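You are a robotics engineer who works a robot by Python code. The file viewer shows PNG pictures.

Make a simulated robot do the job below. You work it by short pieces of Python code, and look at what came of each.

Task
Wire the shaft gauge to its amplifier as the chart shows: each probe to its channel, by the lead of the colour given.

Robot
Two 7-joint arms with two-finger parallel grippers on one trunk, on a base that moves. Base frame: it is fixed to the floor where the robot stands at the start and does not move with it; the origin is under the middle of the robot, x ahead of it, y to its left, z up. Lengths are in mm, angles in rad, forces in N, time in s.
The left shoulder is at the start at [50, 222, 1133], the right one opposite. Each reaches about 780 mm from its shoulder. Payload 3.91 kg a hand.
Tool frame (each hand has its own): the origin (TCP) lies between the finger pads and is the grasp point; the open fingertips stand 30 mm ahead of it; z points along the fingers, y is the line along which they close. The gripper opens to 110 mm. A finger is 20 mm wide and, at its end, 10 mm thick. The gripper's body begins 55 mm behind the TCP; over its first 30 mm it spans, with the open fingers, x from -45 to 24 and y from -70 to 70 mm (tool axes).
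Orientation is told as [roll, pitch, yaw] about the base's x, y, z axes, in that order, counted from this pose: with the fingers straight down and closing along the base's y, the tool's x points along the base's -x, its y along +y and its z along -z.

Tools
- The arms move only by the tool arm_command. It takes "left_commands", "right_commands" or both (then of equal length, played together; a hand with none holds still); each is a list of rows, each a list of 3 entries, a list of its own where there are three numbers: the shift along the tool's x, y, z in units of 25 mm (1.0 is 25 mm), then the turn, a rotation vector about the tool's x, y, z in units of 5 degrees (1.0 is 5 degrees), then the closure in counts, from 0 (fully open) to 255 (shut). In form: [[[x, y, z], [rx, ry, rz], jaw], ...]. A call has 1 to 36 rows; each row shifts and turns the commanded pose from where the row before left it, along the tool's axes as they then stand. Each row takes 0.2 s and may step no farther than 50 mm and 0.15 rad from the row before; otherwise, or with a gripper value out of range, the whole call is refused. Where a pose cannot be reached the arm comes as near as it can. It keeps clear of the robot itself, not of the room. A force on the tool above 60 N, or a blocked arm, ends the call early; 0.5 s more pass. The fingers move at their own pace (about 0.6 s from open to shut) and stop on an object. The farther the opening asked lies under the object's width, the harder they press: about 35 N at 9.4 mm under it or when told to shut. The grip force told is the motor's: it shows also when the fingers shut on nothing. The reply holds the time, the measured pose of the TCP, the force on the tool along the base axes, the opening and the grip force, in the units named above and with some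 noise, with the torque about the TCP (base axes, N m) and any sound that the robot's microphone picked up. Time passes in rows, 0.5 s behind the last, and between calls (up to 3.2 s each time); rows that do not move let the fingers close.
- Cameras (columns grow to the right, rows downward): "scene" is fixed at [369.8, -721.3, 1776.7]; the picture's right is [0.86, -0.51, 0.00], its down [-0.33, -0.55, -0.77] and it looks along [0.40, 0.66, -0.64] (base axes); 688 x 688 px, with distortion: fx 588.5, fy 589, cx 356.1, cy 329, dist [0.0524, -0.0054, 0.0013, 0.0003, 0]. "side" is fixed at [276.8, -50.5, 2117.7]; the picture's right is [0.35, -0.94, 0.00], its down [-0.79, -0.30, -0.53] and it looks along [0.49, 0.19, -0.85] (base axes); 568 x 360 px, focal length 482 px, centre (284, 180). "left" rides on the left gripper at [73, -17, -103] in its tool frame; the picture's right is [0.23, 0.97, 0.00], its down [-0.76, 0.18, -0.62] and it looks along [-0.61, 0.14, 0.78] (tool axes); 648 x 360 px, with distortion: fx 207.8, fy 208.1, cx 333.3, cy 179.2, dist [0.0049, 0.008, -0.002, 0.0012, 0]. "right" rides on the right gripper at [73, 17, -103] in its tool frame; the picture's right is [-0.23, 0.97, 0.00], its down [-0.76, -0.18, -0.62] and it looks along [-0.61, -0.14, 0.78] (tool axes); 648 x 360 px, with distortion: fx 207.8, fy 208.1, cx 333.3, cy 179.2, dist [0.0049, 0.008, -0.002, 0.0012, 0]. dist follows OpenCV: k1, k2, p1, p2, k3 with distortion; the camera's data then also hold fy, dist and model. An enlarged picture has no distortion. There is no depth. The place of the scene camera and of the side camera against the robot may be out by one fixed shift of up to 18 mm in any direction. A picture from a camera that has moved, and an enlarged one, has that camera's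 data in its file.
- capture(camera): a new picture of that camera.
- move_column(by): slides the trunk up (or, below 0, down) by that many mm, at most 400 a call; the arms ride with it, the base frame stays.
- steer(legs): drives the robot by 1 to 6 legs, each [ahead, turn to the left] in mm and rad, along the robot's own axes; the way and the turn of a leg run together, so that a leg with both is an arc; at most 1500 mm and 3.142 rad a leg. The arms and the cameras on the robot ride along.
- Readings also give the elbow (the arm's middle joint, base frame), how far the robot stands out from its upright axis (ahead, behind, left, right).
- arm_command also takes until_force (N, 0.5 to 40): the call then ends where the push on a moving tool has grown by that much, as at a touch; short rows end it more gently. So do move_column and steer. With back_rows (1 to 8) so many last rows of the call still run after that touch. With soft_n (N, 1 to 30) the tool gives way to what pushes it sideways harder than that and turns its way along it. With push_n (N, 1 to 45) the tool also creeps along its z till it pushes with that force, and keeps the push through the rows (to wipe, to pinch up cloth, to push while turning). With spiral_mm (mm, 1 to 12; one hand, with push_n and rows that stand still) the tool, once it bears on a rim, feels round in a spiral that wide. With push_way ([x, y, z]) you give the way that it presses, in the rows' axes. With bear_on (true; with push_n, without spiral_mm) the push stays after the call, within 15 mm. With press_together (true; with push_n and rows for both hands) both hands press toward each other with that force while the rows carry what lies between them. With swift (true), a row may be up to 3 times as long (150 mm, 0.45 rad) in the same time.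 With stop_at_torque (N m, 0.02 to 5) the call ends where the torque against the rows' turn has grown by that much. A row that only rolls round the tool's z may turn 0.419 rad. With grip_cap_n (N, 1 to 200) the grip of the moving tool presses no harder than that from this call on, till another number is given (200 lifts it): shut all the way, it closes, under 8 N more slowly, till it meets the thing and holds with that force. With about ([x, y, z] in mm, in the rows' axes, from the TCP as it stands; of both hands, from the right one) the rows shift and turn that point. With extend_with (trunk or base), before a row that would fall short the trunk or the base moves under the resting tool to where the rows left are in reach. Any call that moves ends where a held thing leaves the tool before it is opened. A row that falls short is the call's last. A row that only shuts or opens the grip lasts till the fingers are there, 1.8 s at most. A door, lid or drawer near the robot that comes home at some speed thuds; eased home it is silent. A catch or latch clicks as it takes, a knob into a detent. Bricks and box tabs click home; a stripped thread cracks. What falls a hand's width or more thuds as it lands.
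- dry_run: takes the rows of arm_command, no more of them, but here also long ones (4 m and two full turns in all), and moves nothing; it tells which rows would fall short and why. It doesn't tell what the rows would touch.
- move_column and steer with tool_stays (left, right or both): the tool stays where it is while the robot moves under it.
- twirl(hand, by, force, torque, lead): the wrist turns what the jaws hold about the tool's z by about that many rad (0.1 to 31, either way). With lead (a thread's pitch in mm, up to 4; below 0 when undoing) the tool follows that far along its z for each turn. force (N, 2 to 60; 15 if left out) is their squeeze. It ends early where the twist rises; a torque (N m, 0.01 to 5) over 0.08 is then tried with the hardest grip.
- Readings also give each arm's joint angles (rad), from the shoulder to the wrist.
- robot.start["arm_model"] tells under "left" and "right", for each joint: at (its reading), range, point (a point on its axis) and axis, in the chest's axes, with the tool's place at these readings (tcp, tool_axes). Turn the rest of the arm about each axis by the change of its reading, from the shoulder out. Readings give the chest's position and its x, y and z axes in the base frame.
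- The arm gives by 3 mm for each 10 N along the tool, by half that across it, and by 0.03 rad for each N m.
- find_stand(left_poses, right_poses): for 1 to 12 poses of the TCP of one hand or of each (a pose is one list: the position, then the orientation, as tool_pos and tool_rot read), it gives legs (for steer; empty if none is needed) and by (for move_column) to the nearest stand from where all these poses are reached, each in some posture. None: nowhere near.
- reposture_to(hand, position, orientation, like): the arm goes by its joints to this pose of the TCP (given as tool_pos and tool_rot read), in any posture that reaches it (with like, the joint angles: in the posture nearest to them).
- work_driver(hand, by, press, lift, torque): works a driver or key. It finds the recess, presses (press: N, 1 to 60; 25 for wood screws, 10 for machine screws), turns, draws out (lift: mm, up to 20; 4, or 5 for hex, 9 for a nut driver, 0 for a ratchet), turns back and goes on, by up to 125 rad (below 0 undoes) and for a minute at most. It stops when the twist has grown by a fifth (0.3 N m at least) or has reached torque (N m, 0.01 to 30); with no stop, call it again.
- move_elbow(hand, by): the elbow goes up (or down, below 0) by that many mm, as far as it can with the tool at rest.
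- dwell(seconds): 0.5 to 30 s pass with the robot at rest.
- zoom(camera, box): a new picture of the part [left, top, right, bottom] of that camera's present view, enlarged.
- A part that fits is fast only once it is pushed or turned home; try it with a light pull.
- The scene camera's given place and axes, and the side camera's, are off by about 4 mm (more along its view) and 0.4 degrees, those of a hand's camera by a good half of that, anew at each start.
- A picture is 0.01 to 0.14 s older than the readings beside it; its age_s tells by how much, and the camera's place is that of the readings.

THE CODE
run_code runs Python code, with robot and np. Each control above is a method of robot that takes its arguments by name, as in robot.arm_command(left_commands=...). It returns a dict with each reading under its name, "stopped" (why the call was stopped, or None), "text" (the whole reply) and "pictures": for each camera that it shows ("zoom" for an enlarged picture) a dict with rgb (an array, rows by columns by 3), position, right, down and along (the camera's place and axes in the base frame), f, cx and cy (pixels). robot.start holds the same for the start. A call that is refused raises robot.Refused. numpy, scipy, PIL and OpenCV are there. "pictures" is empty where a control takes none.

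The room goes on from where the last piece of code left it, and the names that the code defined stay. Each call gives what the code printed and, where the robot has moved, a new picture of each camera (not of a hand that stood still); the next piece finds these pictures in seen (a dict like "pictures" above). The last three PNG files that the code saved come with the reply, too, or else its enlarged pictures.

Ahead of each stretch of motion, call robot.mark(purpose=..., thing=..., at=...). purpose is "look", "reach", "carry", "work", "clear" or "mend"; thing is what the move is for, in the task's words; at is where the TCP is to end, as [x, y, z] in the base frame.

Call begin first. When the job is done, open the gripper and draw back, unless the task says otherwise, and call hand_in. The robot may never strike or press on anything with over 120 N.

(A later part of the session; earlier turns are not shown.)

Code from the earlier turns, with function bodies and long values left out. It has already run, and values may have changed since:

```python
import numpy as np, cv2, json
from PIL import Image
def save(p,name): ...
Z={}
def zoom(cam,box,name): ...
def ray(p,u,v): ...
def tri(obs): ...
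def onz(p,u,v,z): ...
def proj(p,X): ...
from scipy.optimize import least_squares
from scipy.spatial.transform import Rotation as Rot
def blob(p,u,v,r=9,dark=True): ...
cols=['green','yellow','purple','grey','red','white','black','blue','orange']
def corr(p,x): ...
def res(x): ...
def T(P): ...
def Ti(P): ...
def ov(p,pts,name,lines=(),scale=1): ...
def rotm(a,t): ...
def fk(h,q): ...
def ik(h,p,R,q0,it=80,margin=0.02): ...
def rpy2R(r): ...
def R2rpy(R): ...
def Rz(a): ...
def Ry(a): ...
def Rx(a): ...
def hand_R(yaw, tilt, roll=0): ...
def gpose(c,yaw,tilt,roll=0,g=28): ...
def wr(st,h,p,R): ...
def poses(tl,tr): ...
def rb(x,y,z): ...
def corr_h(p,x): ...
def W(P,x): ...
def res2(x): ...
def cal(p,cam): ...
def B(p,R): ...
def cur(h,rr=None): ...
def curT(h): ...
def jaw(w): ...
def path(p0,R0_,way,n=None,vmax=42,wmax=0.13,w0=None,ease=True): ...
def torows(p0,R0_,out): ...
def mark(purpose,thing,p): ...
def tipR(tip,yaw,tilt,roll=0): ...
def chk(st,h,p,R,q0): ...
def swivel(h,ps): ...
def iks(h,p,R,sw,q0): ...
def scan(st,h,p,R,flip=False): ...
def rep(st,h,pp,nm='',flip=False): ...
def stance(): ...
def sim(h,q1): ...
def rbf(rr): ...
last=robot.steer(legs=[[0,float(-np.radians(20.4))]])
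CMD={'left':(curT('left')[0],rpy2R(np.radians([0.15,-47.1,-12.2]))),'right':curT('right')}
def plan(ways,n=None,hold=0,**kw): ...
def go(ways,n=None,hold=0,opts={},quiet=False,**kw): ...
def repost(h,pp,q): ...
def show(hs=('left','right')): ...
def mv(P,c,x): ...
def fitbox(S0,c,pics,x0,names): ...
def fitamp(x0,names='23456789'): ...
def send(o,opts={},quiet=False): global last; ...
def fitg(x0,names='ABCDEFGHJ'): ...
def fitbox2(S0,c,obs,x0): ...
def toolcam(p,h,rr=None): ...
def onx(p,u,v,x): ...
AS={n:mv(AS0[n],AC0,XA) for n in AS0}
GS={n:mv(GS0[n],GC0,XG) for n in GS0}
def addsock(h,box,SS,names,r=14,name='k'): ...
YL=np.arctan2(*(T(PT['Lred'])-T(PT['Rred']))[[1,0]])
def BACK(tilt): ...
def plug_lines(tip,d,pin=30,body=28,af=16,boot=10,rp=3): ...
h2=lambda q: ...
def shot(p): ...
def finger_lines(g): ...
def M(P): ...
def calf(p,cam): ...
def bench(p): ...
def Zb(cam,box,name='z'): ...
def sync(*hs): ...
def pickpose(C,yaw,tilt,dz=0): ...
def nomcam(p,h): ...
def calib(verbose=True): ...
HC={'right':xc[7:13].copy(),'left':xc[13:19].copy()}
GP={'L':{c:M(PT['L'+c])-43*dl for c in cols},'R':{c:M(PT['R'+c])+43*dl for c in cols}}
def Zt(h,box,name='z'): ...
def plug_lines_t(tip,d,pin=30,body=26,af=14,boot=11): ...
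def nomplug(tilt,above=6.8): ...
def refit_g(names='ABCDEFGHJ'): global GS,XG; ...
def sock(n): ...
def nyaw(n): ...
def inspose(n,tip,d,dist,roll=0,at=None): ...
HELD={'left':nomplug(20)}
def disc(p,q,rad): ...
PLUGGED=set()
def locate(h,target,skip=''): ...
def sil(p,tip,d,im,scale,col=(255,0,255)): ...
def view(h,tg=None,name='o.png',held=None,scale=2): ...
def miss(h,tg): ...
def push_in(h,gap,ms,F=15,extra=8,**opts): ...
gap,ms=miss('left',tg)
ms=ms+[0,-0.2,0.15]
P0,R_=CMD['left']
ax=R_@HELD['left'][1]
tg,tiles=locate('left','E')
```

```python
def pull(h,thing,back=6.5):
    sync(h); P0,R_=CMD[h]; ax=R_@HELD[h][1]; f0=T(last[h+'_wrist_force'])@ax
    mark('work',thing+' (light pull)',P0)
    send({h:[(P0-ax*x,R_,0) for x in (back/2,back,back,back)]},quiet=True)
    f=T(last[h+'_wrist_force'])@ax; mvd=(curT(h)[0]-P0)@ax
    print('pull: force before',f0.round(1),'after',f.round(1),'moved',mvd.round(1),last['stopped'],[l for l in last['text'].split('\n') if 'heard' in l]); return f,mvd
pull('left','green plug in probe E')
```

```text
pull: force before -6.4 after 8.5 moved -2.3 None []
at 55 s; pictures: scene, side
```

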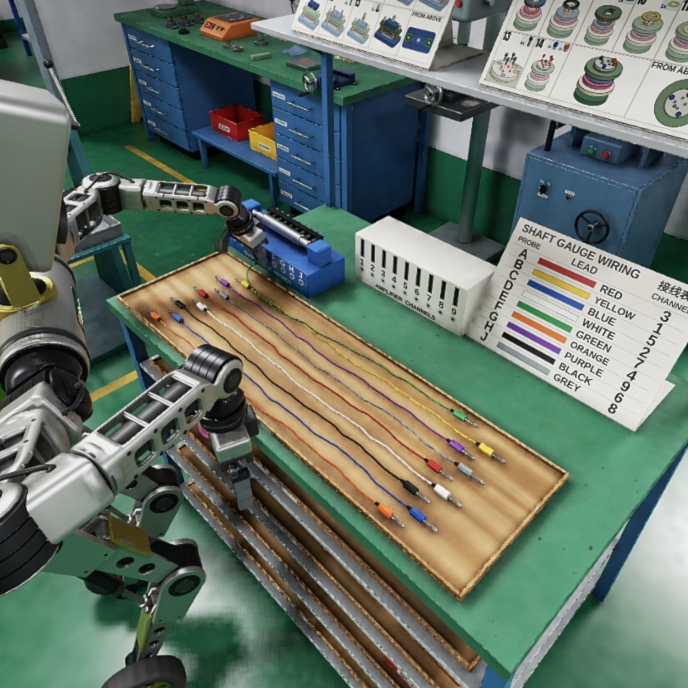

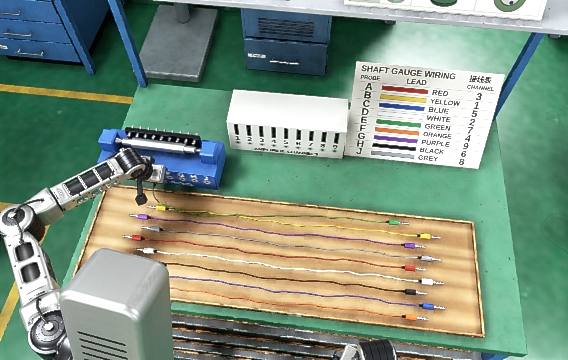

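```python
seen['left']=robot.capture(camera='left')['pictures']['left']
tg,tiles=locate('left','E'); miss('left',tg); view('left')
zoom('scene',[205,240,305,340],'a'); zoom('side',[120,170,240,246],'b')
```

```text
left sockets used JHGFCBA shift(bench) [-0.89 -0.07  0.5 ] sd [0.07 0.09 0.06] res [0.2 0.5 0.2 0.3 0.3 0.6 0.3]
gap -29.83 miss [-0.    0.01  0.16]
at 55 s; pictures: o.png, a.png, b.png
```

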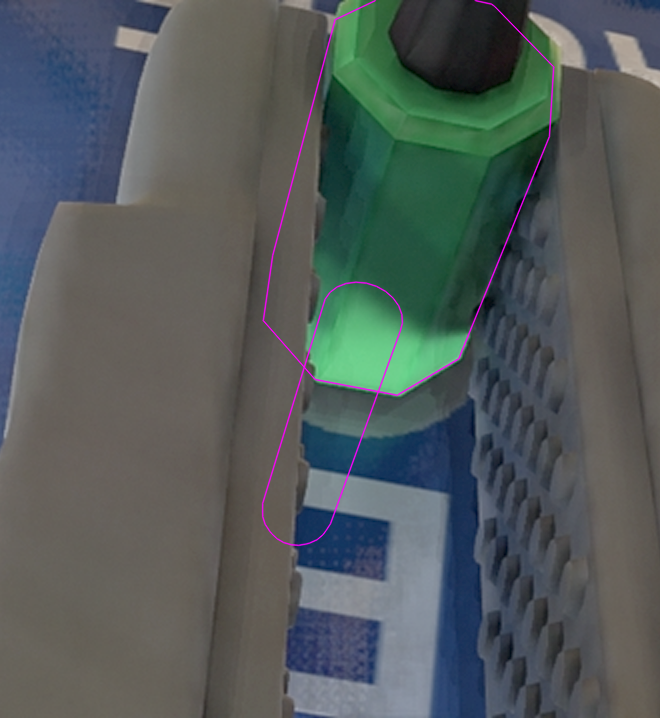

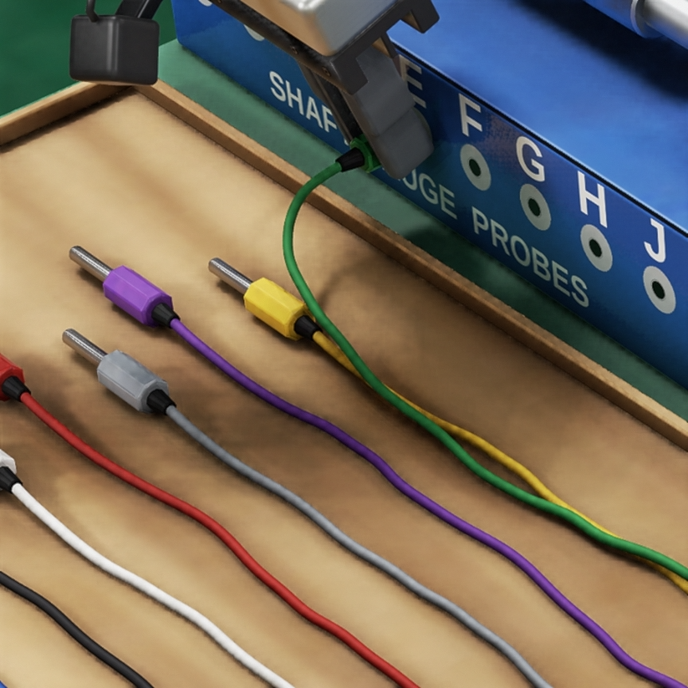

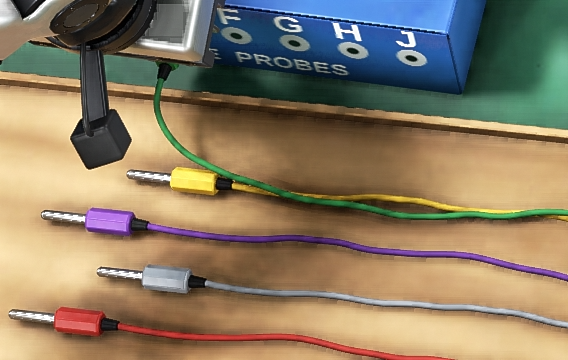

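```python
PLUGGED.add('E')
P0,R_=CMD['left']; ax=R_@HELD['left'][1]
w=(np.array([875,325,995.]),hand_R(np.radians(35),np.radians(30)))
mark('clear','green plug in probe E',w[0])
o={'left':[(P0+ax*3,R_,23),(P0+ax*3,R_,23)]+path(P0+ax*3,R_,[(P0+[-4,0,28],R_,24),(*w,26)],w0=23)}
send(o)
mark('reach','green lead, right plug (turn to it)',[681,-91,1042])
last=robot.steer(legs=[[0,float(np.radians(16-stance()[2]))]]); sync('left','right'); show(); print(stance())
zoom('scene',[420,385,510,475],'a'); zoom('side',[365,205,455,262],'b')
```

```text
left rows 10 err [ 1.15 -0.07 -1.7 ] [-0.23 -0.61  0.45]
left tcp [876.15 324.93 993.3 ] rpy [ -0.63 -30.37  35.77] F [ 0.9  -0.53 -0.1 ] M [ 0.04 -0.02  0.  ] gap 25.3 grip 0.0 q [ 1.6   0.99 -1.53  1.88  1.08 -1.74  1.78]
t 57.7 chest [ 310.54  174.59 1136.  ] []
left tcp [683.32 626.   992.2 ] rpy [ -0.63 -30.48  71.01] F [ 0.72  0.85 -0.1 ] M [ 0.02 -0.   -0.03] gap 25.3 grip 0.1 q [ 1.59  1.   -1.53  1.88  1.08 -1.74  1.78]
right tcp [ 668.29  -91.33 1042.6 ] rpy [-0.06 -0.06 16.23] F [-0.19 -0.37  0.5 ] M [ 0.02 -0.    0.01] gap 109.8 grip 0.1 q [ 0.48  1.94 -0.25  2.31 -1.16  1.53 -2.54]
t 59.9 chest [ 310.52  174.49 1136.  ] []
(np.float64(310.5184209740641), np.float64(174.4880804977059), np.float64(16.28890696680582), np.float64(1136.0))
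at 60 s; pictures: scene, right, left, side, a.png, b.png
```

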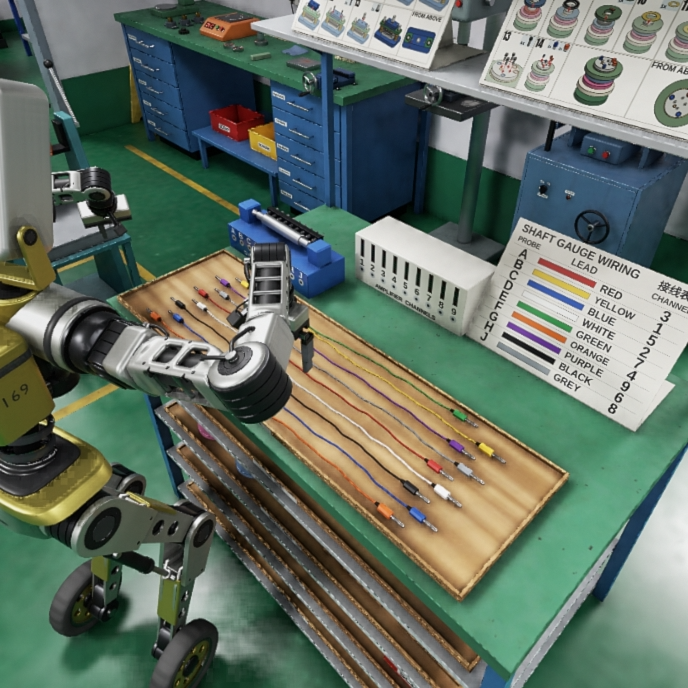

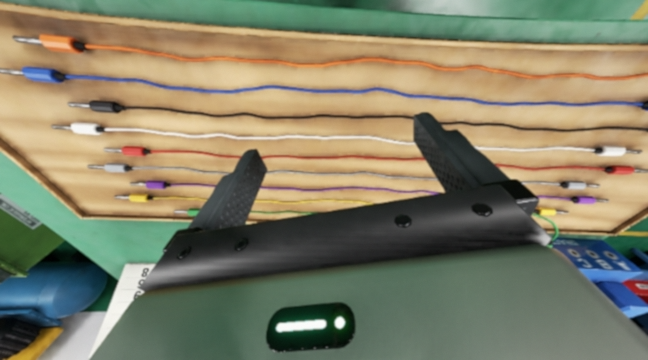

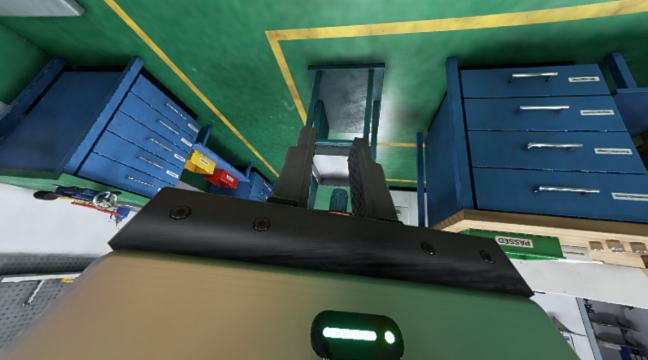

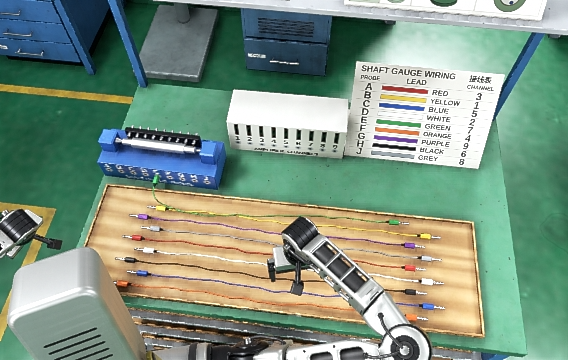

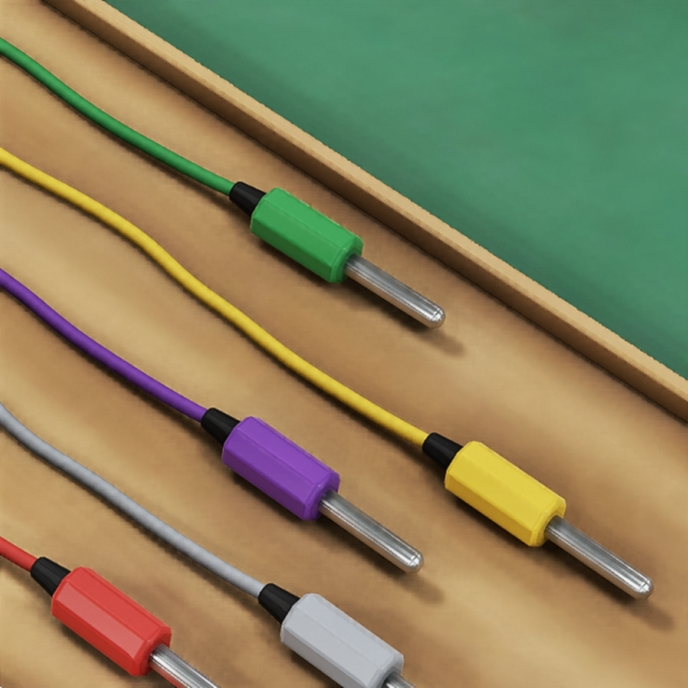

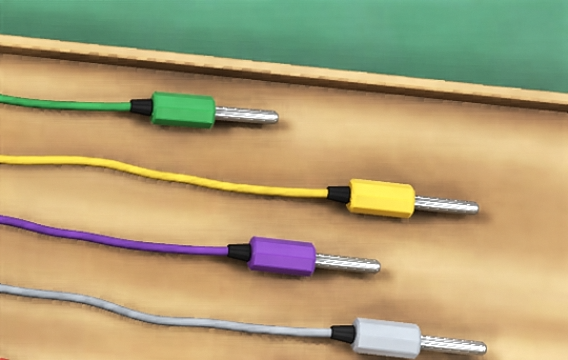

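```python
ZP=float(np.mean([GP['R'][c][2] for c in cols])); print(ZP)
def plug_from(p,tip,boot,z=None):
    z=z or ZP; a=onz(p,*tip,z); b=onz(p,*boot,z); d=(a-b)/np.linalg.norm(a-b); C=(a-43*d+b+24.5*d)/2
    print('centre',C,'yaw',np.degrees(np.arctan2(d[1],d[0])).round(1),'len',np.linalg.norm(a-b).round(1)); return C,np.arctan2(d[1],d[0])
pa,pb=bench(calf(Z['a'],'scene')),bench(calf(Z['b'],'side'))
c1,y1=plug_from(pa,(441,320),(234,191)); c2,y2=plug_from(pb,(278,117.5),(131,106))
plug_from(pa,(649,590),(428,443)); print(GP['R']['yellow'])
CG,YG=(c1+c2)/2,(y1+y2)/2
print('rim',onz(pb,250,70,868),onz(pb,250,58,868))
hov=pickpose(CG,YG,45,dz=110)
o=rep(stance(),'right',hov); qv=o[5][4]; sim('right',qv)
```

```text
865.4224718794162
centre [ 916.66 -349.19  865.42] yaw -87.5 len 66.8
centre [ 917.05 -348.67  865.42] yaw -87.9 len 67.2
centre [ 883.15 -438.27  865.42] yaw -88.7 len 66.5
[ 883.8  -437.88  865.42]
rim [ 940.37 -378.32  868.  ] [ 946.68 -378.36  868.  ]
 r [ 916. -331.  998.] 15:+0.20(j6) 30:+0.16(j6) 45:+0.14(j6) 60:+0.17(j6) 75:+0.22(j6) 90:+0.31(j6) 105:+0.42(j6) 120:+0.07(j3) [ 1.55  1.17 -1.56  1.11  0.79 -1.7   1.71]
0.0 [ 667.69  -90.3  1043.17] [ 470.32 -301.44 1235.79] [ 0.  0. -1.]
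0.12 [ 725.92  -24.07 1069.83] [ 476.39 -309.47 1205.37] [ 0.14  0.55 -0.83]
0.25 [ 806.89   -5.76 1130.92] [ 488.6  -312.26 1177.38] [ 0.39  0.82 -0.42]
0.38 [ 895.95  -48.76 1182.94] [ 506.13 -310.02 1153.53] [ 0.7   0.72 -0.04]
0.5 [ 972.   -134.03 1191.74] [ 527.83 -303.16 1135.28] [0.93 0.35 0.13]
0.62 [1015.54 -226.83 1151.65] [ 552.25 -292.22 1123.72] [ 0.99 -0.11  0.02]
0.75 [1016.32 -297.52 1084.55] [ 577.8  -277.83 1119.56] [ 0.84 -0.48 -0.25]
0.88 [ 977.89 -332.07 1024.03] [ 602.8  -260.71 1123.04] [ 0.49 -0.69 -0.54]
1.0 [ 916.11 -330.66  997.71] [ 625.61 -241.59 1134.01] [ 0.03 -0.71 -0.71]
at 60 s; pictures: none, as the robot has not moved
```

```python
pk=pickpose(CG,YG,45)
mark('reach','green lead, right plug',pk[0])
repost('right',hov,qv); sync('right')
go({'right':[(pk[0]+[0,0,55],pk[1],30),(pk[0]+[0,0,16],pk[1],22)]},n=6)
def plug_in_tool(h,C,yaw):
    P,R=curT(h); d=np.array([np.cos(yaw),np.sin(yaw),0]); return R.T@(C+43*d-P),R.T@d
seen['right']=robot.capture(camera='right')['pictures']['right']
view('right',held=plug_in_tool('right',CG,YG))
```

```text
err [ 0.21  0.51 -1.31]
right tcp [ 916.32 -330.15  996.4 ] rpy [  0.17 -44.81 -87.87] F [ 0.14  0.58 -0.1 ] M [ 0.04  0.01 -0.01] gap 109.8 grip 0.1 q [ 1.46  1.17 -1.42  1.12  0.73 -1.72  1.69]
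t 65.9 chest [ 312.36  174.04 1138.1 ] []
right rows 6 err [ 0.8  -0.46 -0.01] [-0.15 -0.09  0.33]
right tcp [ 916.91 -331.12  903.7 ] rpy [  0.11 -45.15 -87.42] F [ 0.43  0.51 -0.6 ] M [-0.03  0.02  0.  ] gap 22.0 grip 0.1 q [ 1.32  1.12 -1.53  1.04  0.79 -1.53  1.83]
t 67.9 chest [ 311.53  175.27 1134.7 ] []
at 68 s; pictures: scene, right, side, o.png
```

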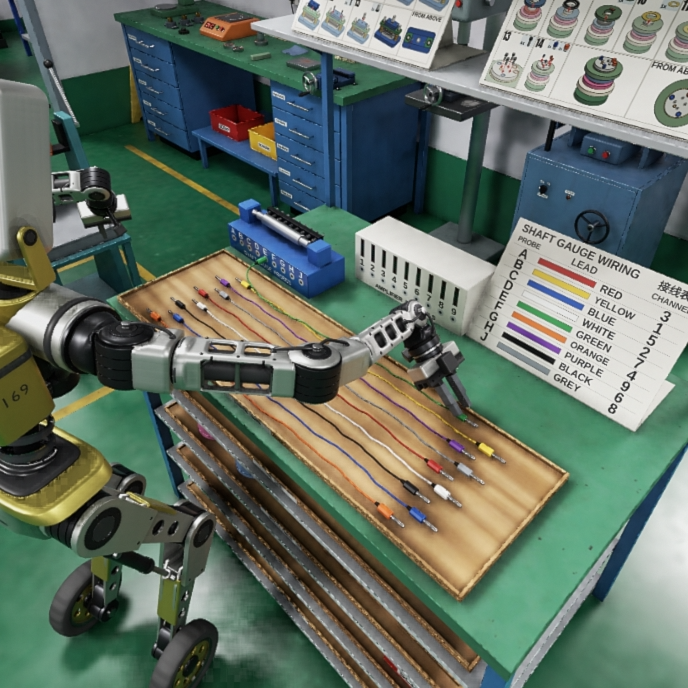

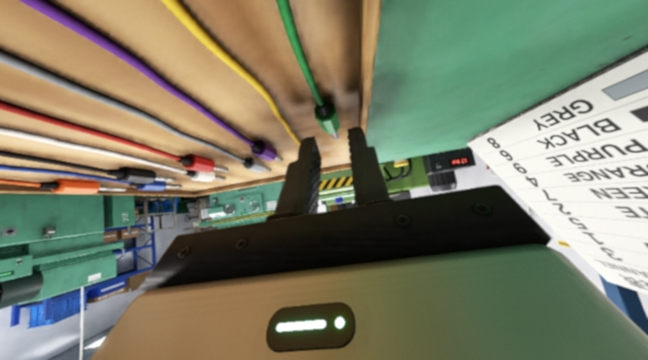

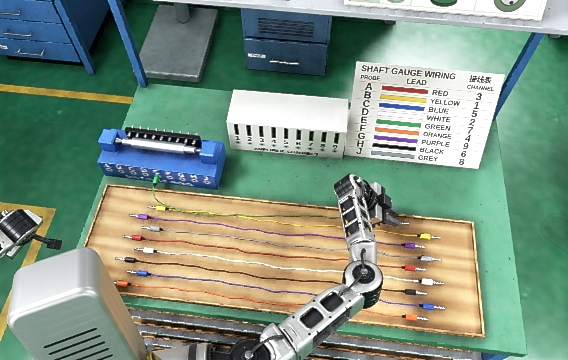

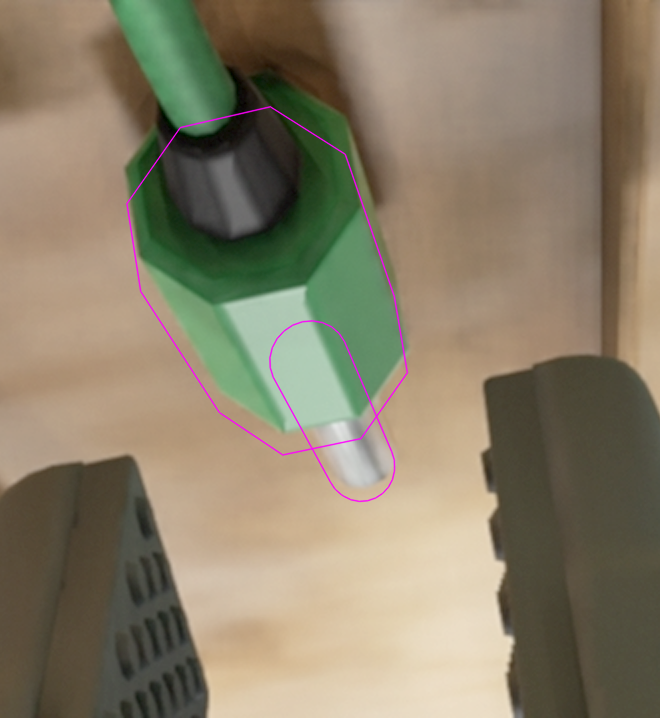

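```python
P,R=curT('right'); pt=corr_h(nomcam(Z['z'],'right'),HC['right'])
def tool2bench(pt,h):
    P,R=curT(h); q=dict(pt); q['position']=P+R@pt['position']
    for k in('right','down','along'): q[k]=R@pt[k]
    return q
pb=tool2bench(pt,'right'); vx=lambda x,y:h2((x+648-330,y))
print(onz(pb,*vx(602,200),857.5),onz(pb,*vx(618,200),868),P)
def descend(h,dxy,w,drop,F=3.5):
    sync(h); P0,R_=CMD[h]; P1=P0+[dxy[0],dxy[1],0]
    zs=[drop*0.25,drop*0.55,drop-4,drop-2,drop-1,drop,drop+1,drop+2,drop+3,drop+4,drop+5]
    send({h:[(P1-[0,0,z],R_,w) for z in zs]},dict(until_force=F))
mark('reach','green lead, right plug',pk[0])
descend('right',(-1.6,0),20,17.5)
```

```text
[ 940.45 -363.16  857.5 ] [ 939.42 -338.94  868.  ] [ 916.91 -331.12  903.7 ]
right rows 11 err [-0.69  2.    4.5 ] [-0.11 -0.01  0.  ]
right tcp [ 914.62 -329.12  885.7 ] rpy [  0.11 -45.26 -87.42] F [-0.58  0.14 -0.2 ] M [-0.04  0.01  0.02] gap 19.7 grip 0.1 q [ 1.28  1.11 -1.52  1.04  0.79 -1.5   1.86]
t 70.7 chest [ 311.53  175.27 1134.6 ] ["stopped in row 11 (right hand): the force on the tool changed by as much as was asked; the commanded pose now lies on the row's line, as far along as the tool got"]
at 71 s; pictures: scene, right, side
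```

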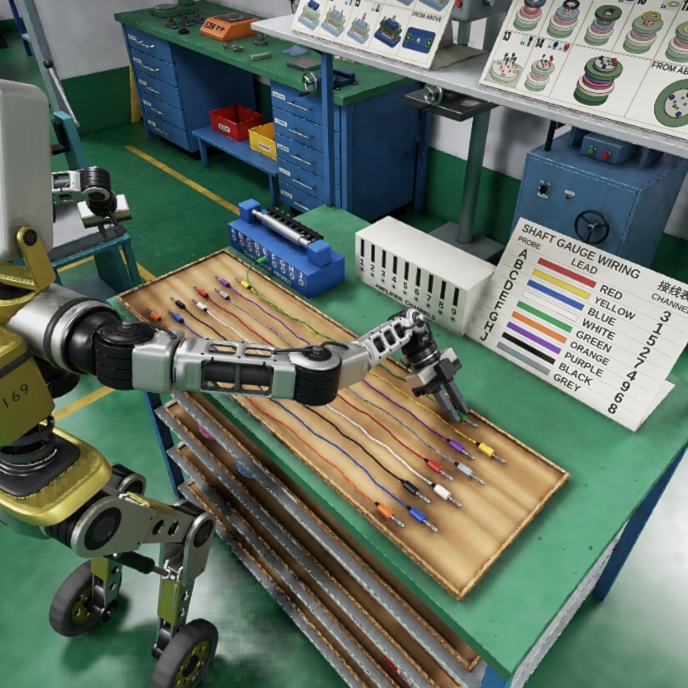

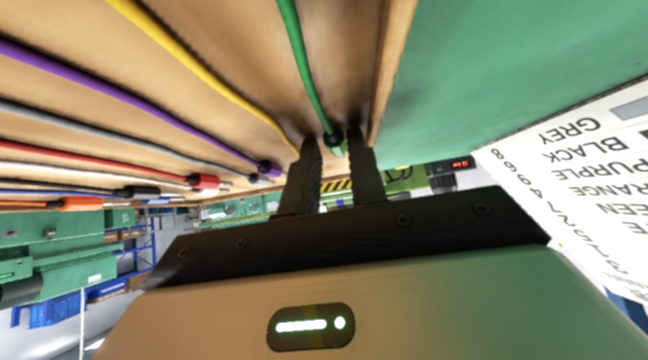

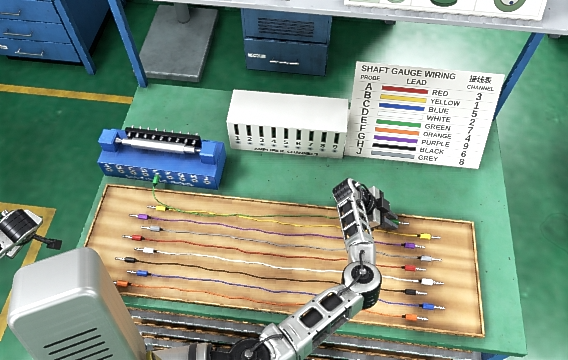

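```python
P0,R_=CMD['right']
send({'right':[(P0+[1.2,-0.8,0.2],R_,0)]*3})
HELD['right']=nomplug(45)
pre=inspose('7',*HELD['right'],12); print(pre[0],np.degrees(nyaw('7')))
P0,R_=CMD['right']
mark('carry','green lead, right plug to channel 7',pre[0])
go({'right':[(P0+[3,2,26],hand_R(np.radians(-84),np.radians(45)),0),(np.array([990,-275,935.]),hand_R(np.radians(-48),np.radians(45)),0),(np.array([1040,-160,925.]),hand_R(np.radians(-12),np.radians(45)),0),(*pre,0)]})
def fresh(h): seen[h]=robot.capture(camera=h)['pictures'][h]
fresh('right'); tg,tiles=locate('right','7'); miss('right',tg); view('right',tg)
Image.fromarray(np.concatenate(tiles,0)).save('t.png')
```

```text
right rows 3 err [ 1.09 -0.37  1.2 ] [ 0.11  0.01 -0.  ]
right tcp [ 916.91 -330.29  887.1 ] rpy [  0.11 -45.15 -87.42] F [-0.05  0.63  1.  ] M [ 0.01  0.01 -0.03] gap 12.9 grip 35.1 q [ 1.28  1.11 -1.52  1.03  0.79 -1.5   1.86]
t 71.3 chest [ 311.53  175.27 1134.6 ] []
[1056.5   -81.67  911.65] 0.6182128274783157
right rows 14 err [ 2.93 -1.85 -1.45] [-0.12  0.19 -0.32]
right tcp [1059.42  -83.51  910.2 ] rpy [ -0.17 -44.81   0.42] F [ 0.9  -0.11  0.1 ] M [ 0.01 -0.02 -0.02] gap 13.0 grip 34.9 q [ 1.33  0.95 -1.5   1.14  1.01 -0.74  0.71]
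t 74.6 chest [ 311.61  174.74 1136.9 ] []
right sockets used 965432 shift(bench) [-0.22 -2.65  0.72] sd [0.23 0.1  0.1 ] res [0.3 0.1 0.6 0.1 1.  0.3]
gap 8.91 miss [ 0.01 -0.33  2.41]
at 75 s; pictures: scene, right, side, o.png, t.png
```

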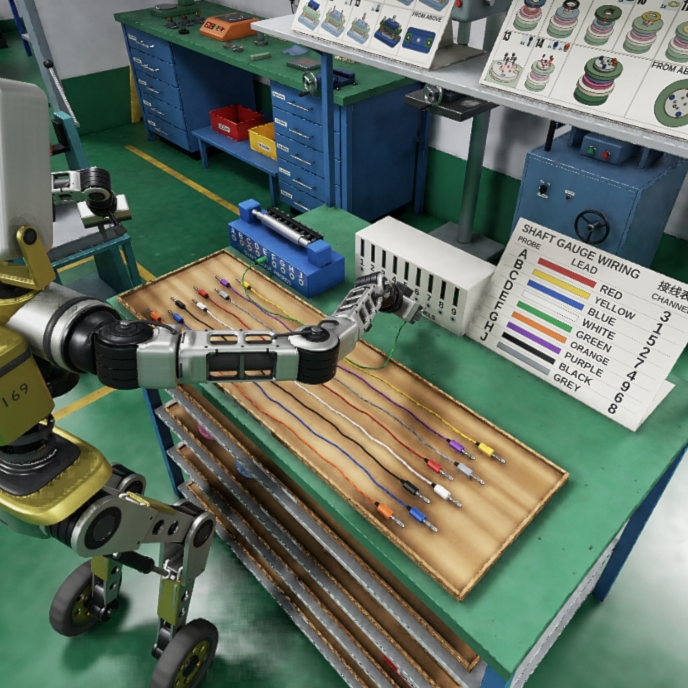

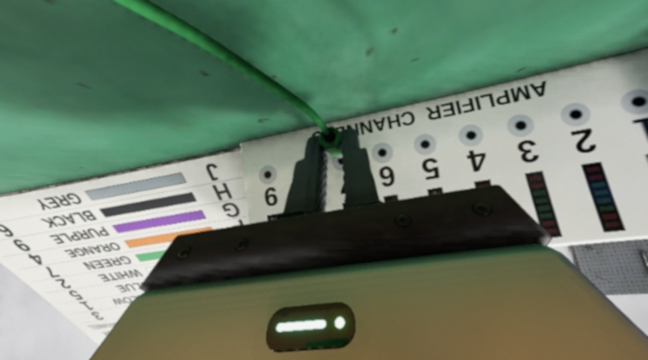

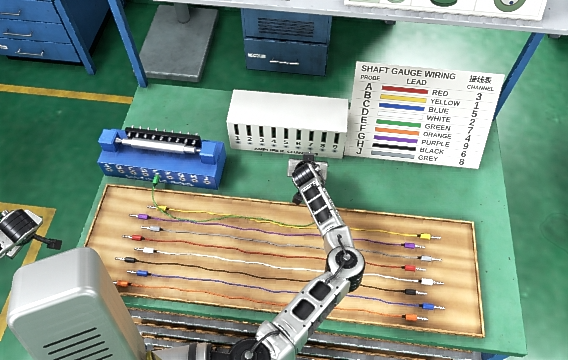

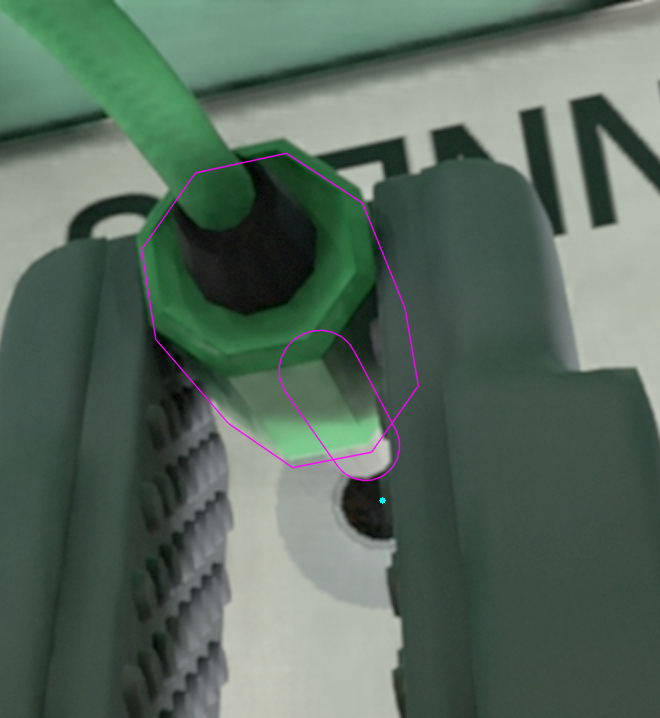

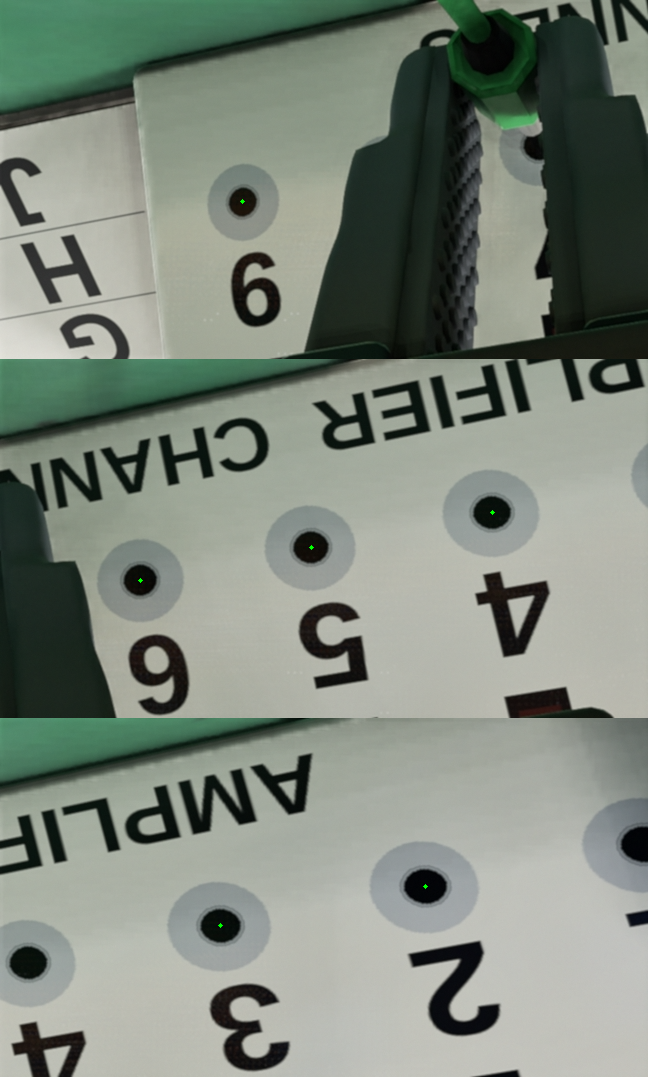

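```python
gap,ms=miss('right',tg); ms=ms+[0,-0.3,0.2]
mark('work','green lead, right plug into channel 7',curT('right')[0]+[gap+30,0,0])
push_in('right',gap,ms,F=25,extra=20)
fresh('right'); tg,tiles=locate('right','7'); miss('right',tg); view('right')
```

```text
gap 8.91 miss [ 0.01 -0.33  2.41]
right rows 14 err [-19.54   1.48   1.29] [0.24 0.8  0.24]
right tcp [1098.81  -82.35  913.9 ] rpy [  0.17 -44.     0.42] F [-4.03  0.77  2.7 ] M [ 0.01 -0.02 -0.02] gap 12.9 grip 34.6 q [ 1.35  0.78 -1.44  0.79  1.18 -0.71  0.44]
t 77.7 chest [ 311.2   174.74 1136.9 ] ['heard: snap', "stopped in row 13 (right hand): the force on the tool changed by as much as was asked; the commanded pose now lies on the row's line, as far along as the tool got"]
depth 30.5 lateral [-0.    1.59  1.22]
right sockets used 986543 shift(bench) [-0.04 -1.01  1.41] sd [0.15 0.08 0.08] res [0.4 0.4 0.4 0.3 0.2 0.1]
gap -29.97 miss [-0.01  0.13 -0.3 ]
at 78 s; pictures: scene, right, side, o.png
```

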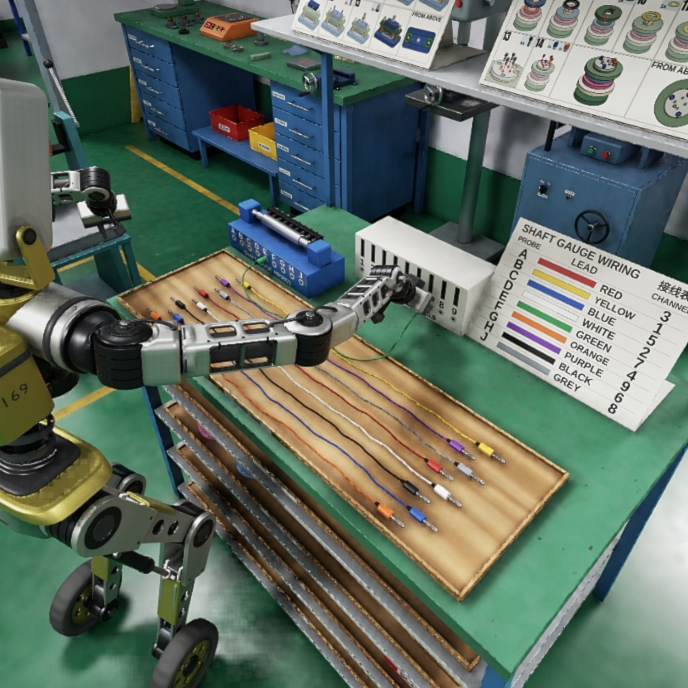

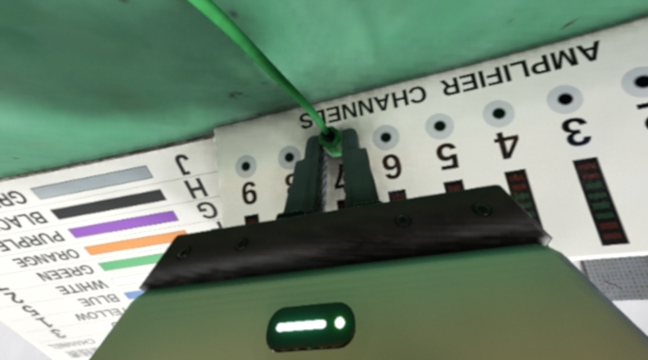

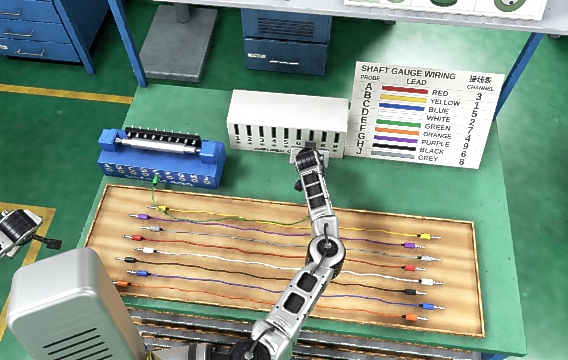

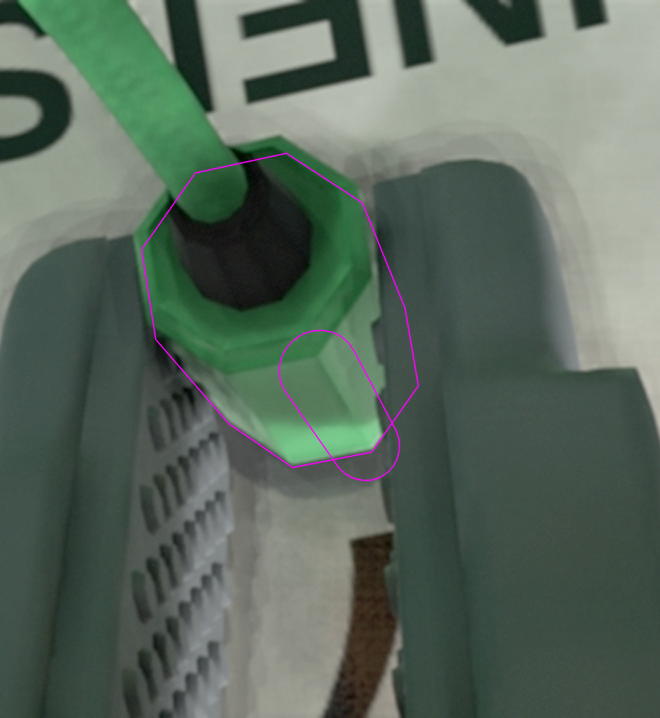

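```python
pull('right','green plug in channel 7',back=4.5)
fresh('right'); tg,tiles=locate('right','7'); miss('right',tg)
zoom('scene',[205,240,305,340],'a'); zoom('side',[120,170,240,246],'b'); zoom('side',[200,140,400,266],'c')
```

```text
pull: force before -4.1 after 9.0 moved -0.4 None []
right sockets used 986543 shift(bench) [-0.07 -0.89  1.56] sd [0.15 0.08 0.08] res [0.5 0.5 0.5 0.3 0.3 0.2]
gap -29.91 miss [-0.    0.12 -0.08]
at 79 s; pictures: scene, side, a.png, b.png, c.png
```

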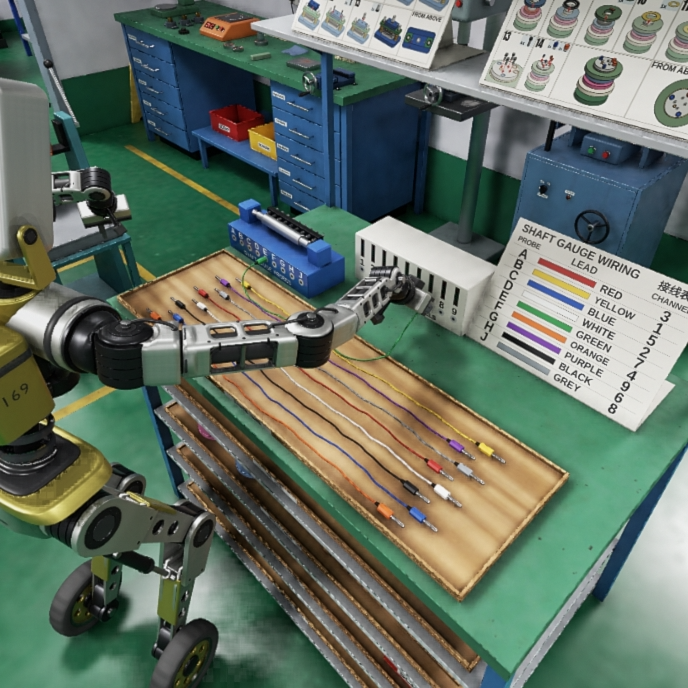

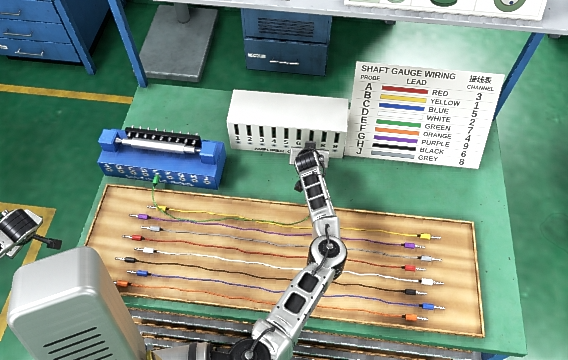

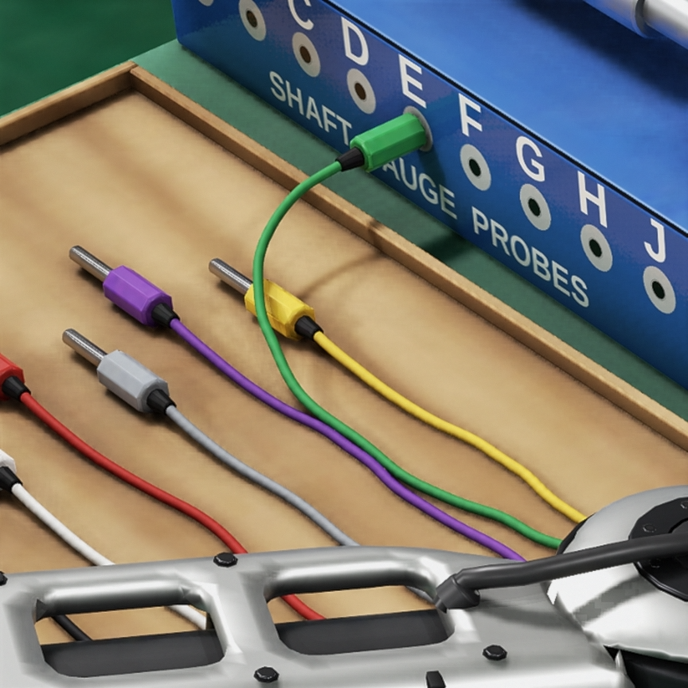

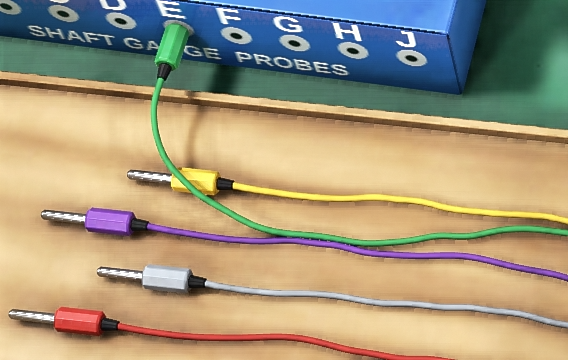

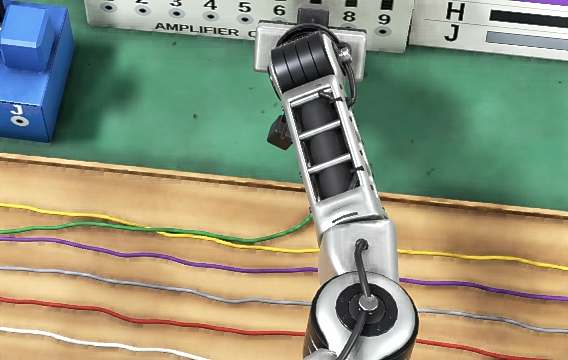

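```python
PLUGGED.add('7')
def release_rows(h,then,w=23,relax=2.5,up=28):
    P0,R_=CMD[h]; ax=R_@HELD[h][1]; P1=P0+ax*relax
    return [(P1,R_,w),(P1,R_,w)]+path(P1,R_,[(P1-R_[:,2]*up*0.5+Rx(0)@(-np.cross(R_[:,1],ax))*0+np.array([0,0,up*0.7]),R_,w)]+then,w0=w)
w=(np.array([1005,-150,975.]),hand_R(np.radians(-30),np.radians(45)))
mark('clear','green plug in channel 7',w[0])
send({'right':release_rows('right',[(*w,28)])})
def turn_to(deg,**kw):
    global last
    last=robot.steer(legs=[[0,float(np.radians(deg-stance()[2]))]],**kw); sync('left','right'); print(np.round(stance(),1),last['stopped'])
YR=YL-np.pi
pkR=pickpose(GP['R']['yellow']+[-0.5,0,-1],np.radians(-89),45)
mark('reach','yellow lead, right plug',pkR[0])
turn_to(4)
wl=pickpose([878,280,864.5],YL,20,dz=75)
go({'right':[(pkR[0]+[0,8,55],hand_R(np.radians(-82),np.radians(45)),28),(pkR[0]+[0,0,14],pkR[1],26)],'left':[(*wl,24)]})
fresh('right'); view('right',held=plug_in_tool('right',GP['R']['yellow']+[-0.5,0,-1],np.radians(-89)))
```

```text
right rows 9 err [ 1.41 -0.31 -2.6 ] [-0.2   0.14  0.15]
right tcp [1006.41 -150.31  972.4 ] rpy [ -0.34 -44.98 -29.6 ] F [ 0.03 -0.32  0.8 ] M [-0.03 -0.   -0.02] gap 27.8 grip 0.2 q [ 1.43  1.09 -1.47  1.4   0.77 -1.23  1.26]
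t 80.8 chest [ 311.61  173.91 1138.9 ] []
[ 311.6  174.3    4.1 1138.9] None
right rows 9 err [-0.91  1.13 -2.  ] [0.13 0.25 0.08]
left rows 9 err [ 1.99  1.47 -0.61] [0.17 0.05 0.02]
right tcp [ 882.07 -418.47  898.7 ] rpy [ -0.34 -44.86 -88.68] F [0.56 0.17 0.2 ] M [-0.02  0.03  0.02] gap 26.1 grip 0.1 q [ 1.31  0.83 -1.45  0.67  0.72 -1.36  1.61]
left tcp [880.05 271.82 964.5 ] rpy [  0.06 -20.17  90.37] F [ 0.58 -0.14 -0.3 ] M [ 0.01 -0.    0.02] gap 25.3 grip 0.1 q [ 1.55 -0.11 -1.5   0.64  1.22 -1.82  2.21]
t 84.4 chest [ 311.61  173.91 1138.8 ] []
at 84 s; pictures: scene, right, left, side, o.png
```

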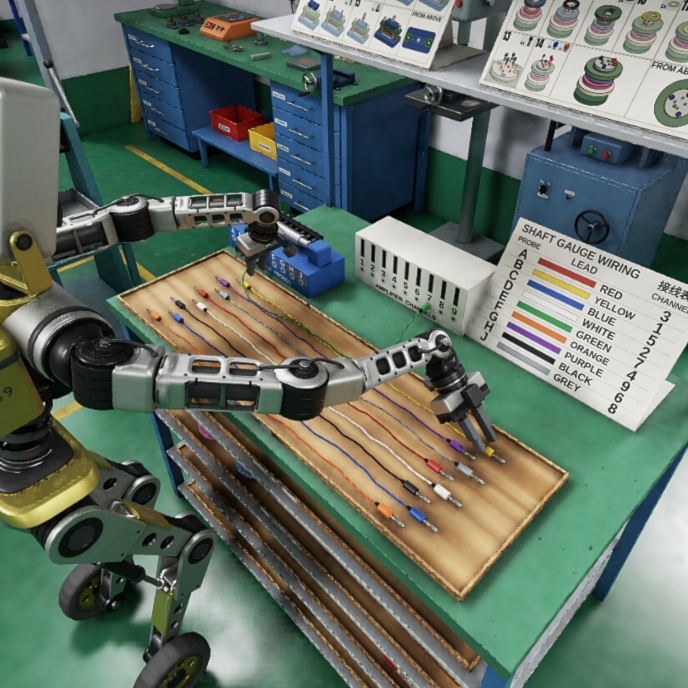

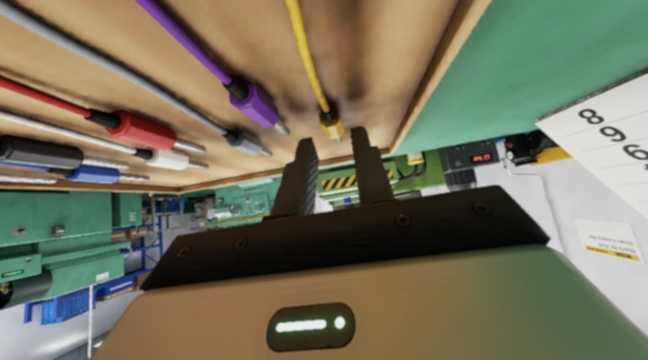

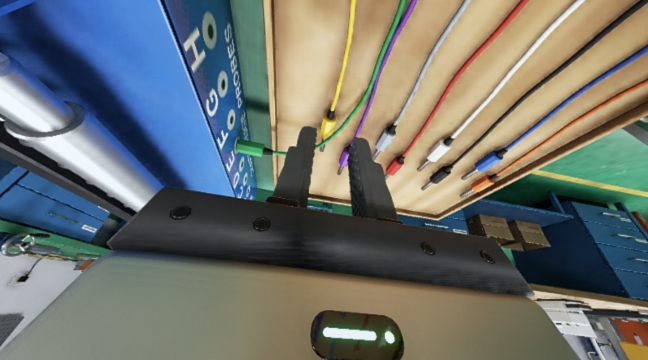

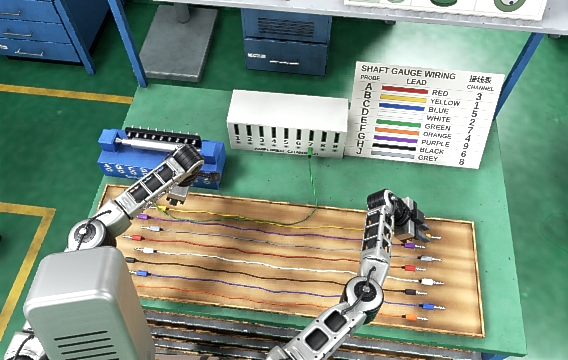

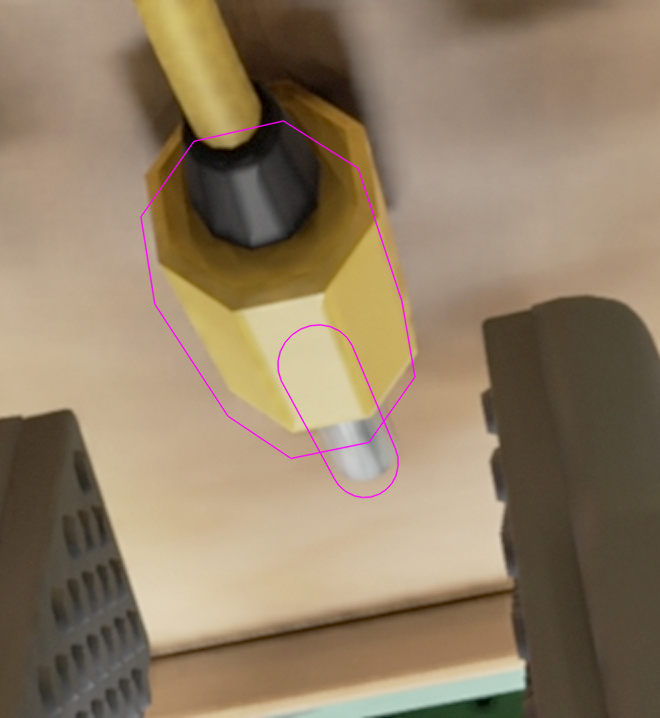

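```python
mark('reach','yellow lead, right plug',pkR[0])
descend('right',(1.5,0),24,14)
def close(*hs,shift={}):
    send({h:[(CMD[h][0]+[0,0,0.2]+shift.get(h,np.zeros(3)),CMD[h][1],0)]*3 for h in hs},quiet=True); print({h:(last[h+'_finger_gap'],last[h+'_grip_force']) for h in hs})
close('right')
P0,R_=CMD['right']
tgt=np.array([866,-478,945.])
mark('work','yellow lead (draw its left plug out from under the green cable)',tgt)
c,o=plan({'right':[(P0+[-1,-8,22],R_,0),(tgt,R_,0)]},n=8); print(robot.dry_run(**c)['text'][:400])
send(o)
fresh('left'); p=Zb('left',[260,0,440,190],'a'); save(Z['a'],'a.png')
zoom('scene',[215,250,315,350],'b'); zoom('side',[140,180,240,243],'c')
```

```text
right rows 11 err [ 2.2  -1.31  7.2 ] [ 0.06 -0.12 -0.05]
right tcp [ 885.76 -419.78  886.9 ] rpy [ -0.17 -44.81 -88.85] F [ 0.   -0.41  0.2 ] M [0.02 0.01 0.02] gap 23.8 grip 0.0 q [ 1.29  0.79 -1.44  0.58  0.72 -1.31  1.59]
t 86.8 chest [ 311.52  173.94 1138.8 ] ["stopped in row 9 (right hand): the force on the tool changed by as much as was asked; the commanded pose now lies on the row's line, as far along as the tool got"]
{'right': (12.7, 34.8)}
every row is in reach
right rows 8 err [-1.98 -0.1  -2.4 ] [-0.06  0.04 -0.1 ]
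right tcp [ 864.02 -478.1   942.6 ] rpy [ -0.23 -44.86 -88.91] F [ 0.56  0.17 -0.8 ] M [0.02 0.01 0.03] gap 12.7 grip 35.3 q [ 1.38  0.9  -1.4   0.57  0.71 -1.31  1.43]
t 89.7 chest [ 311.49  173.84 1138.8 ] []
at 90 s; pictures: scene, right, side, a.png, b.png, c.png
```

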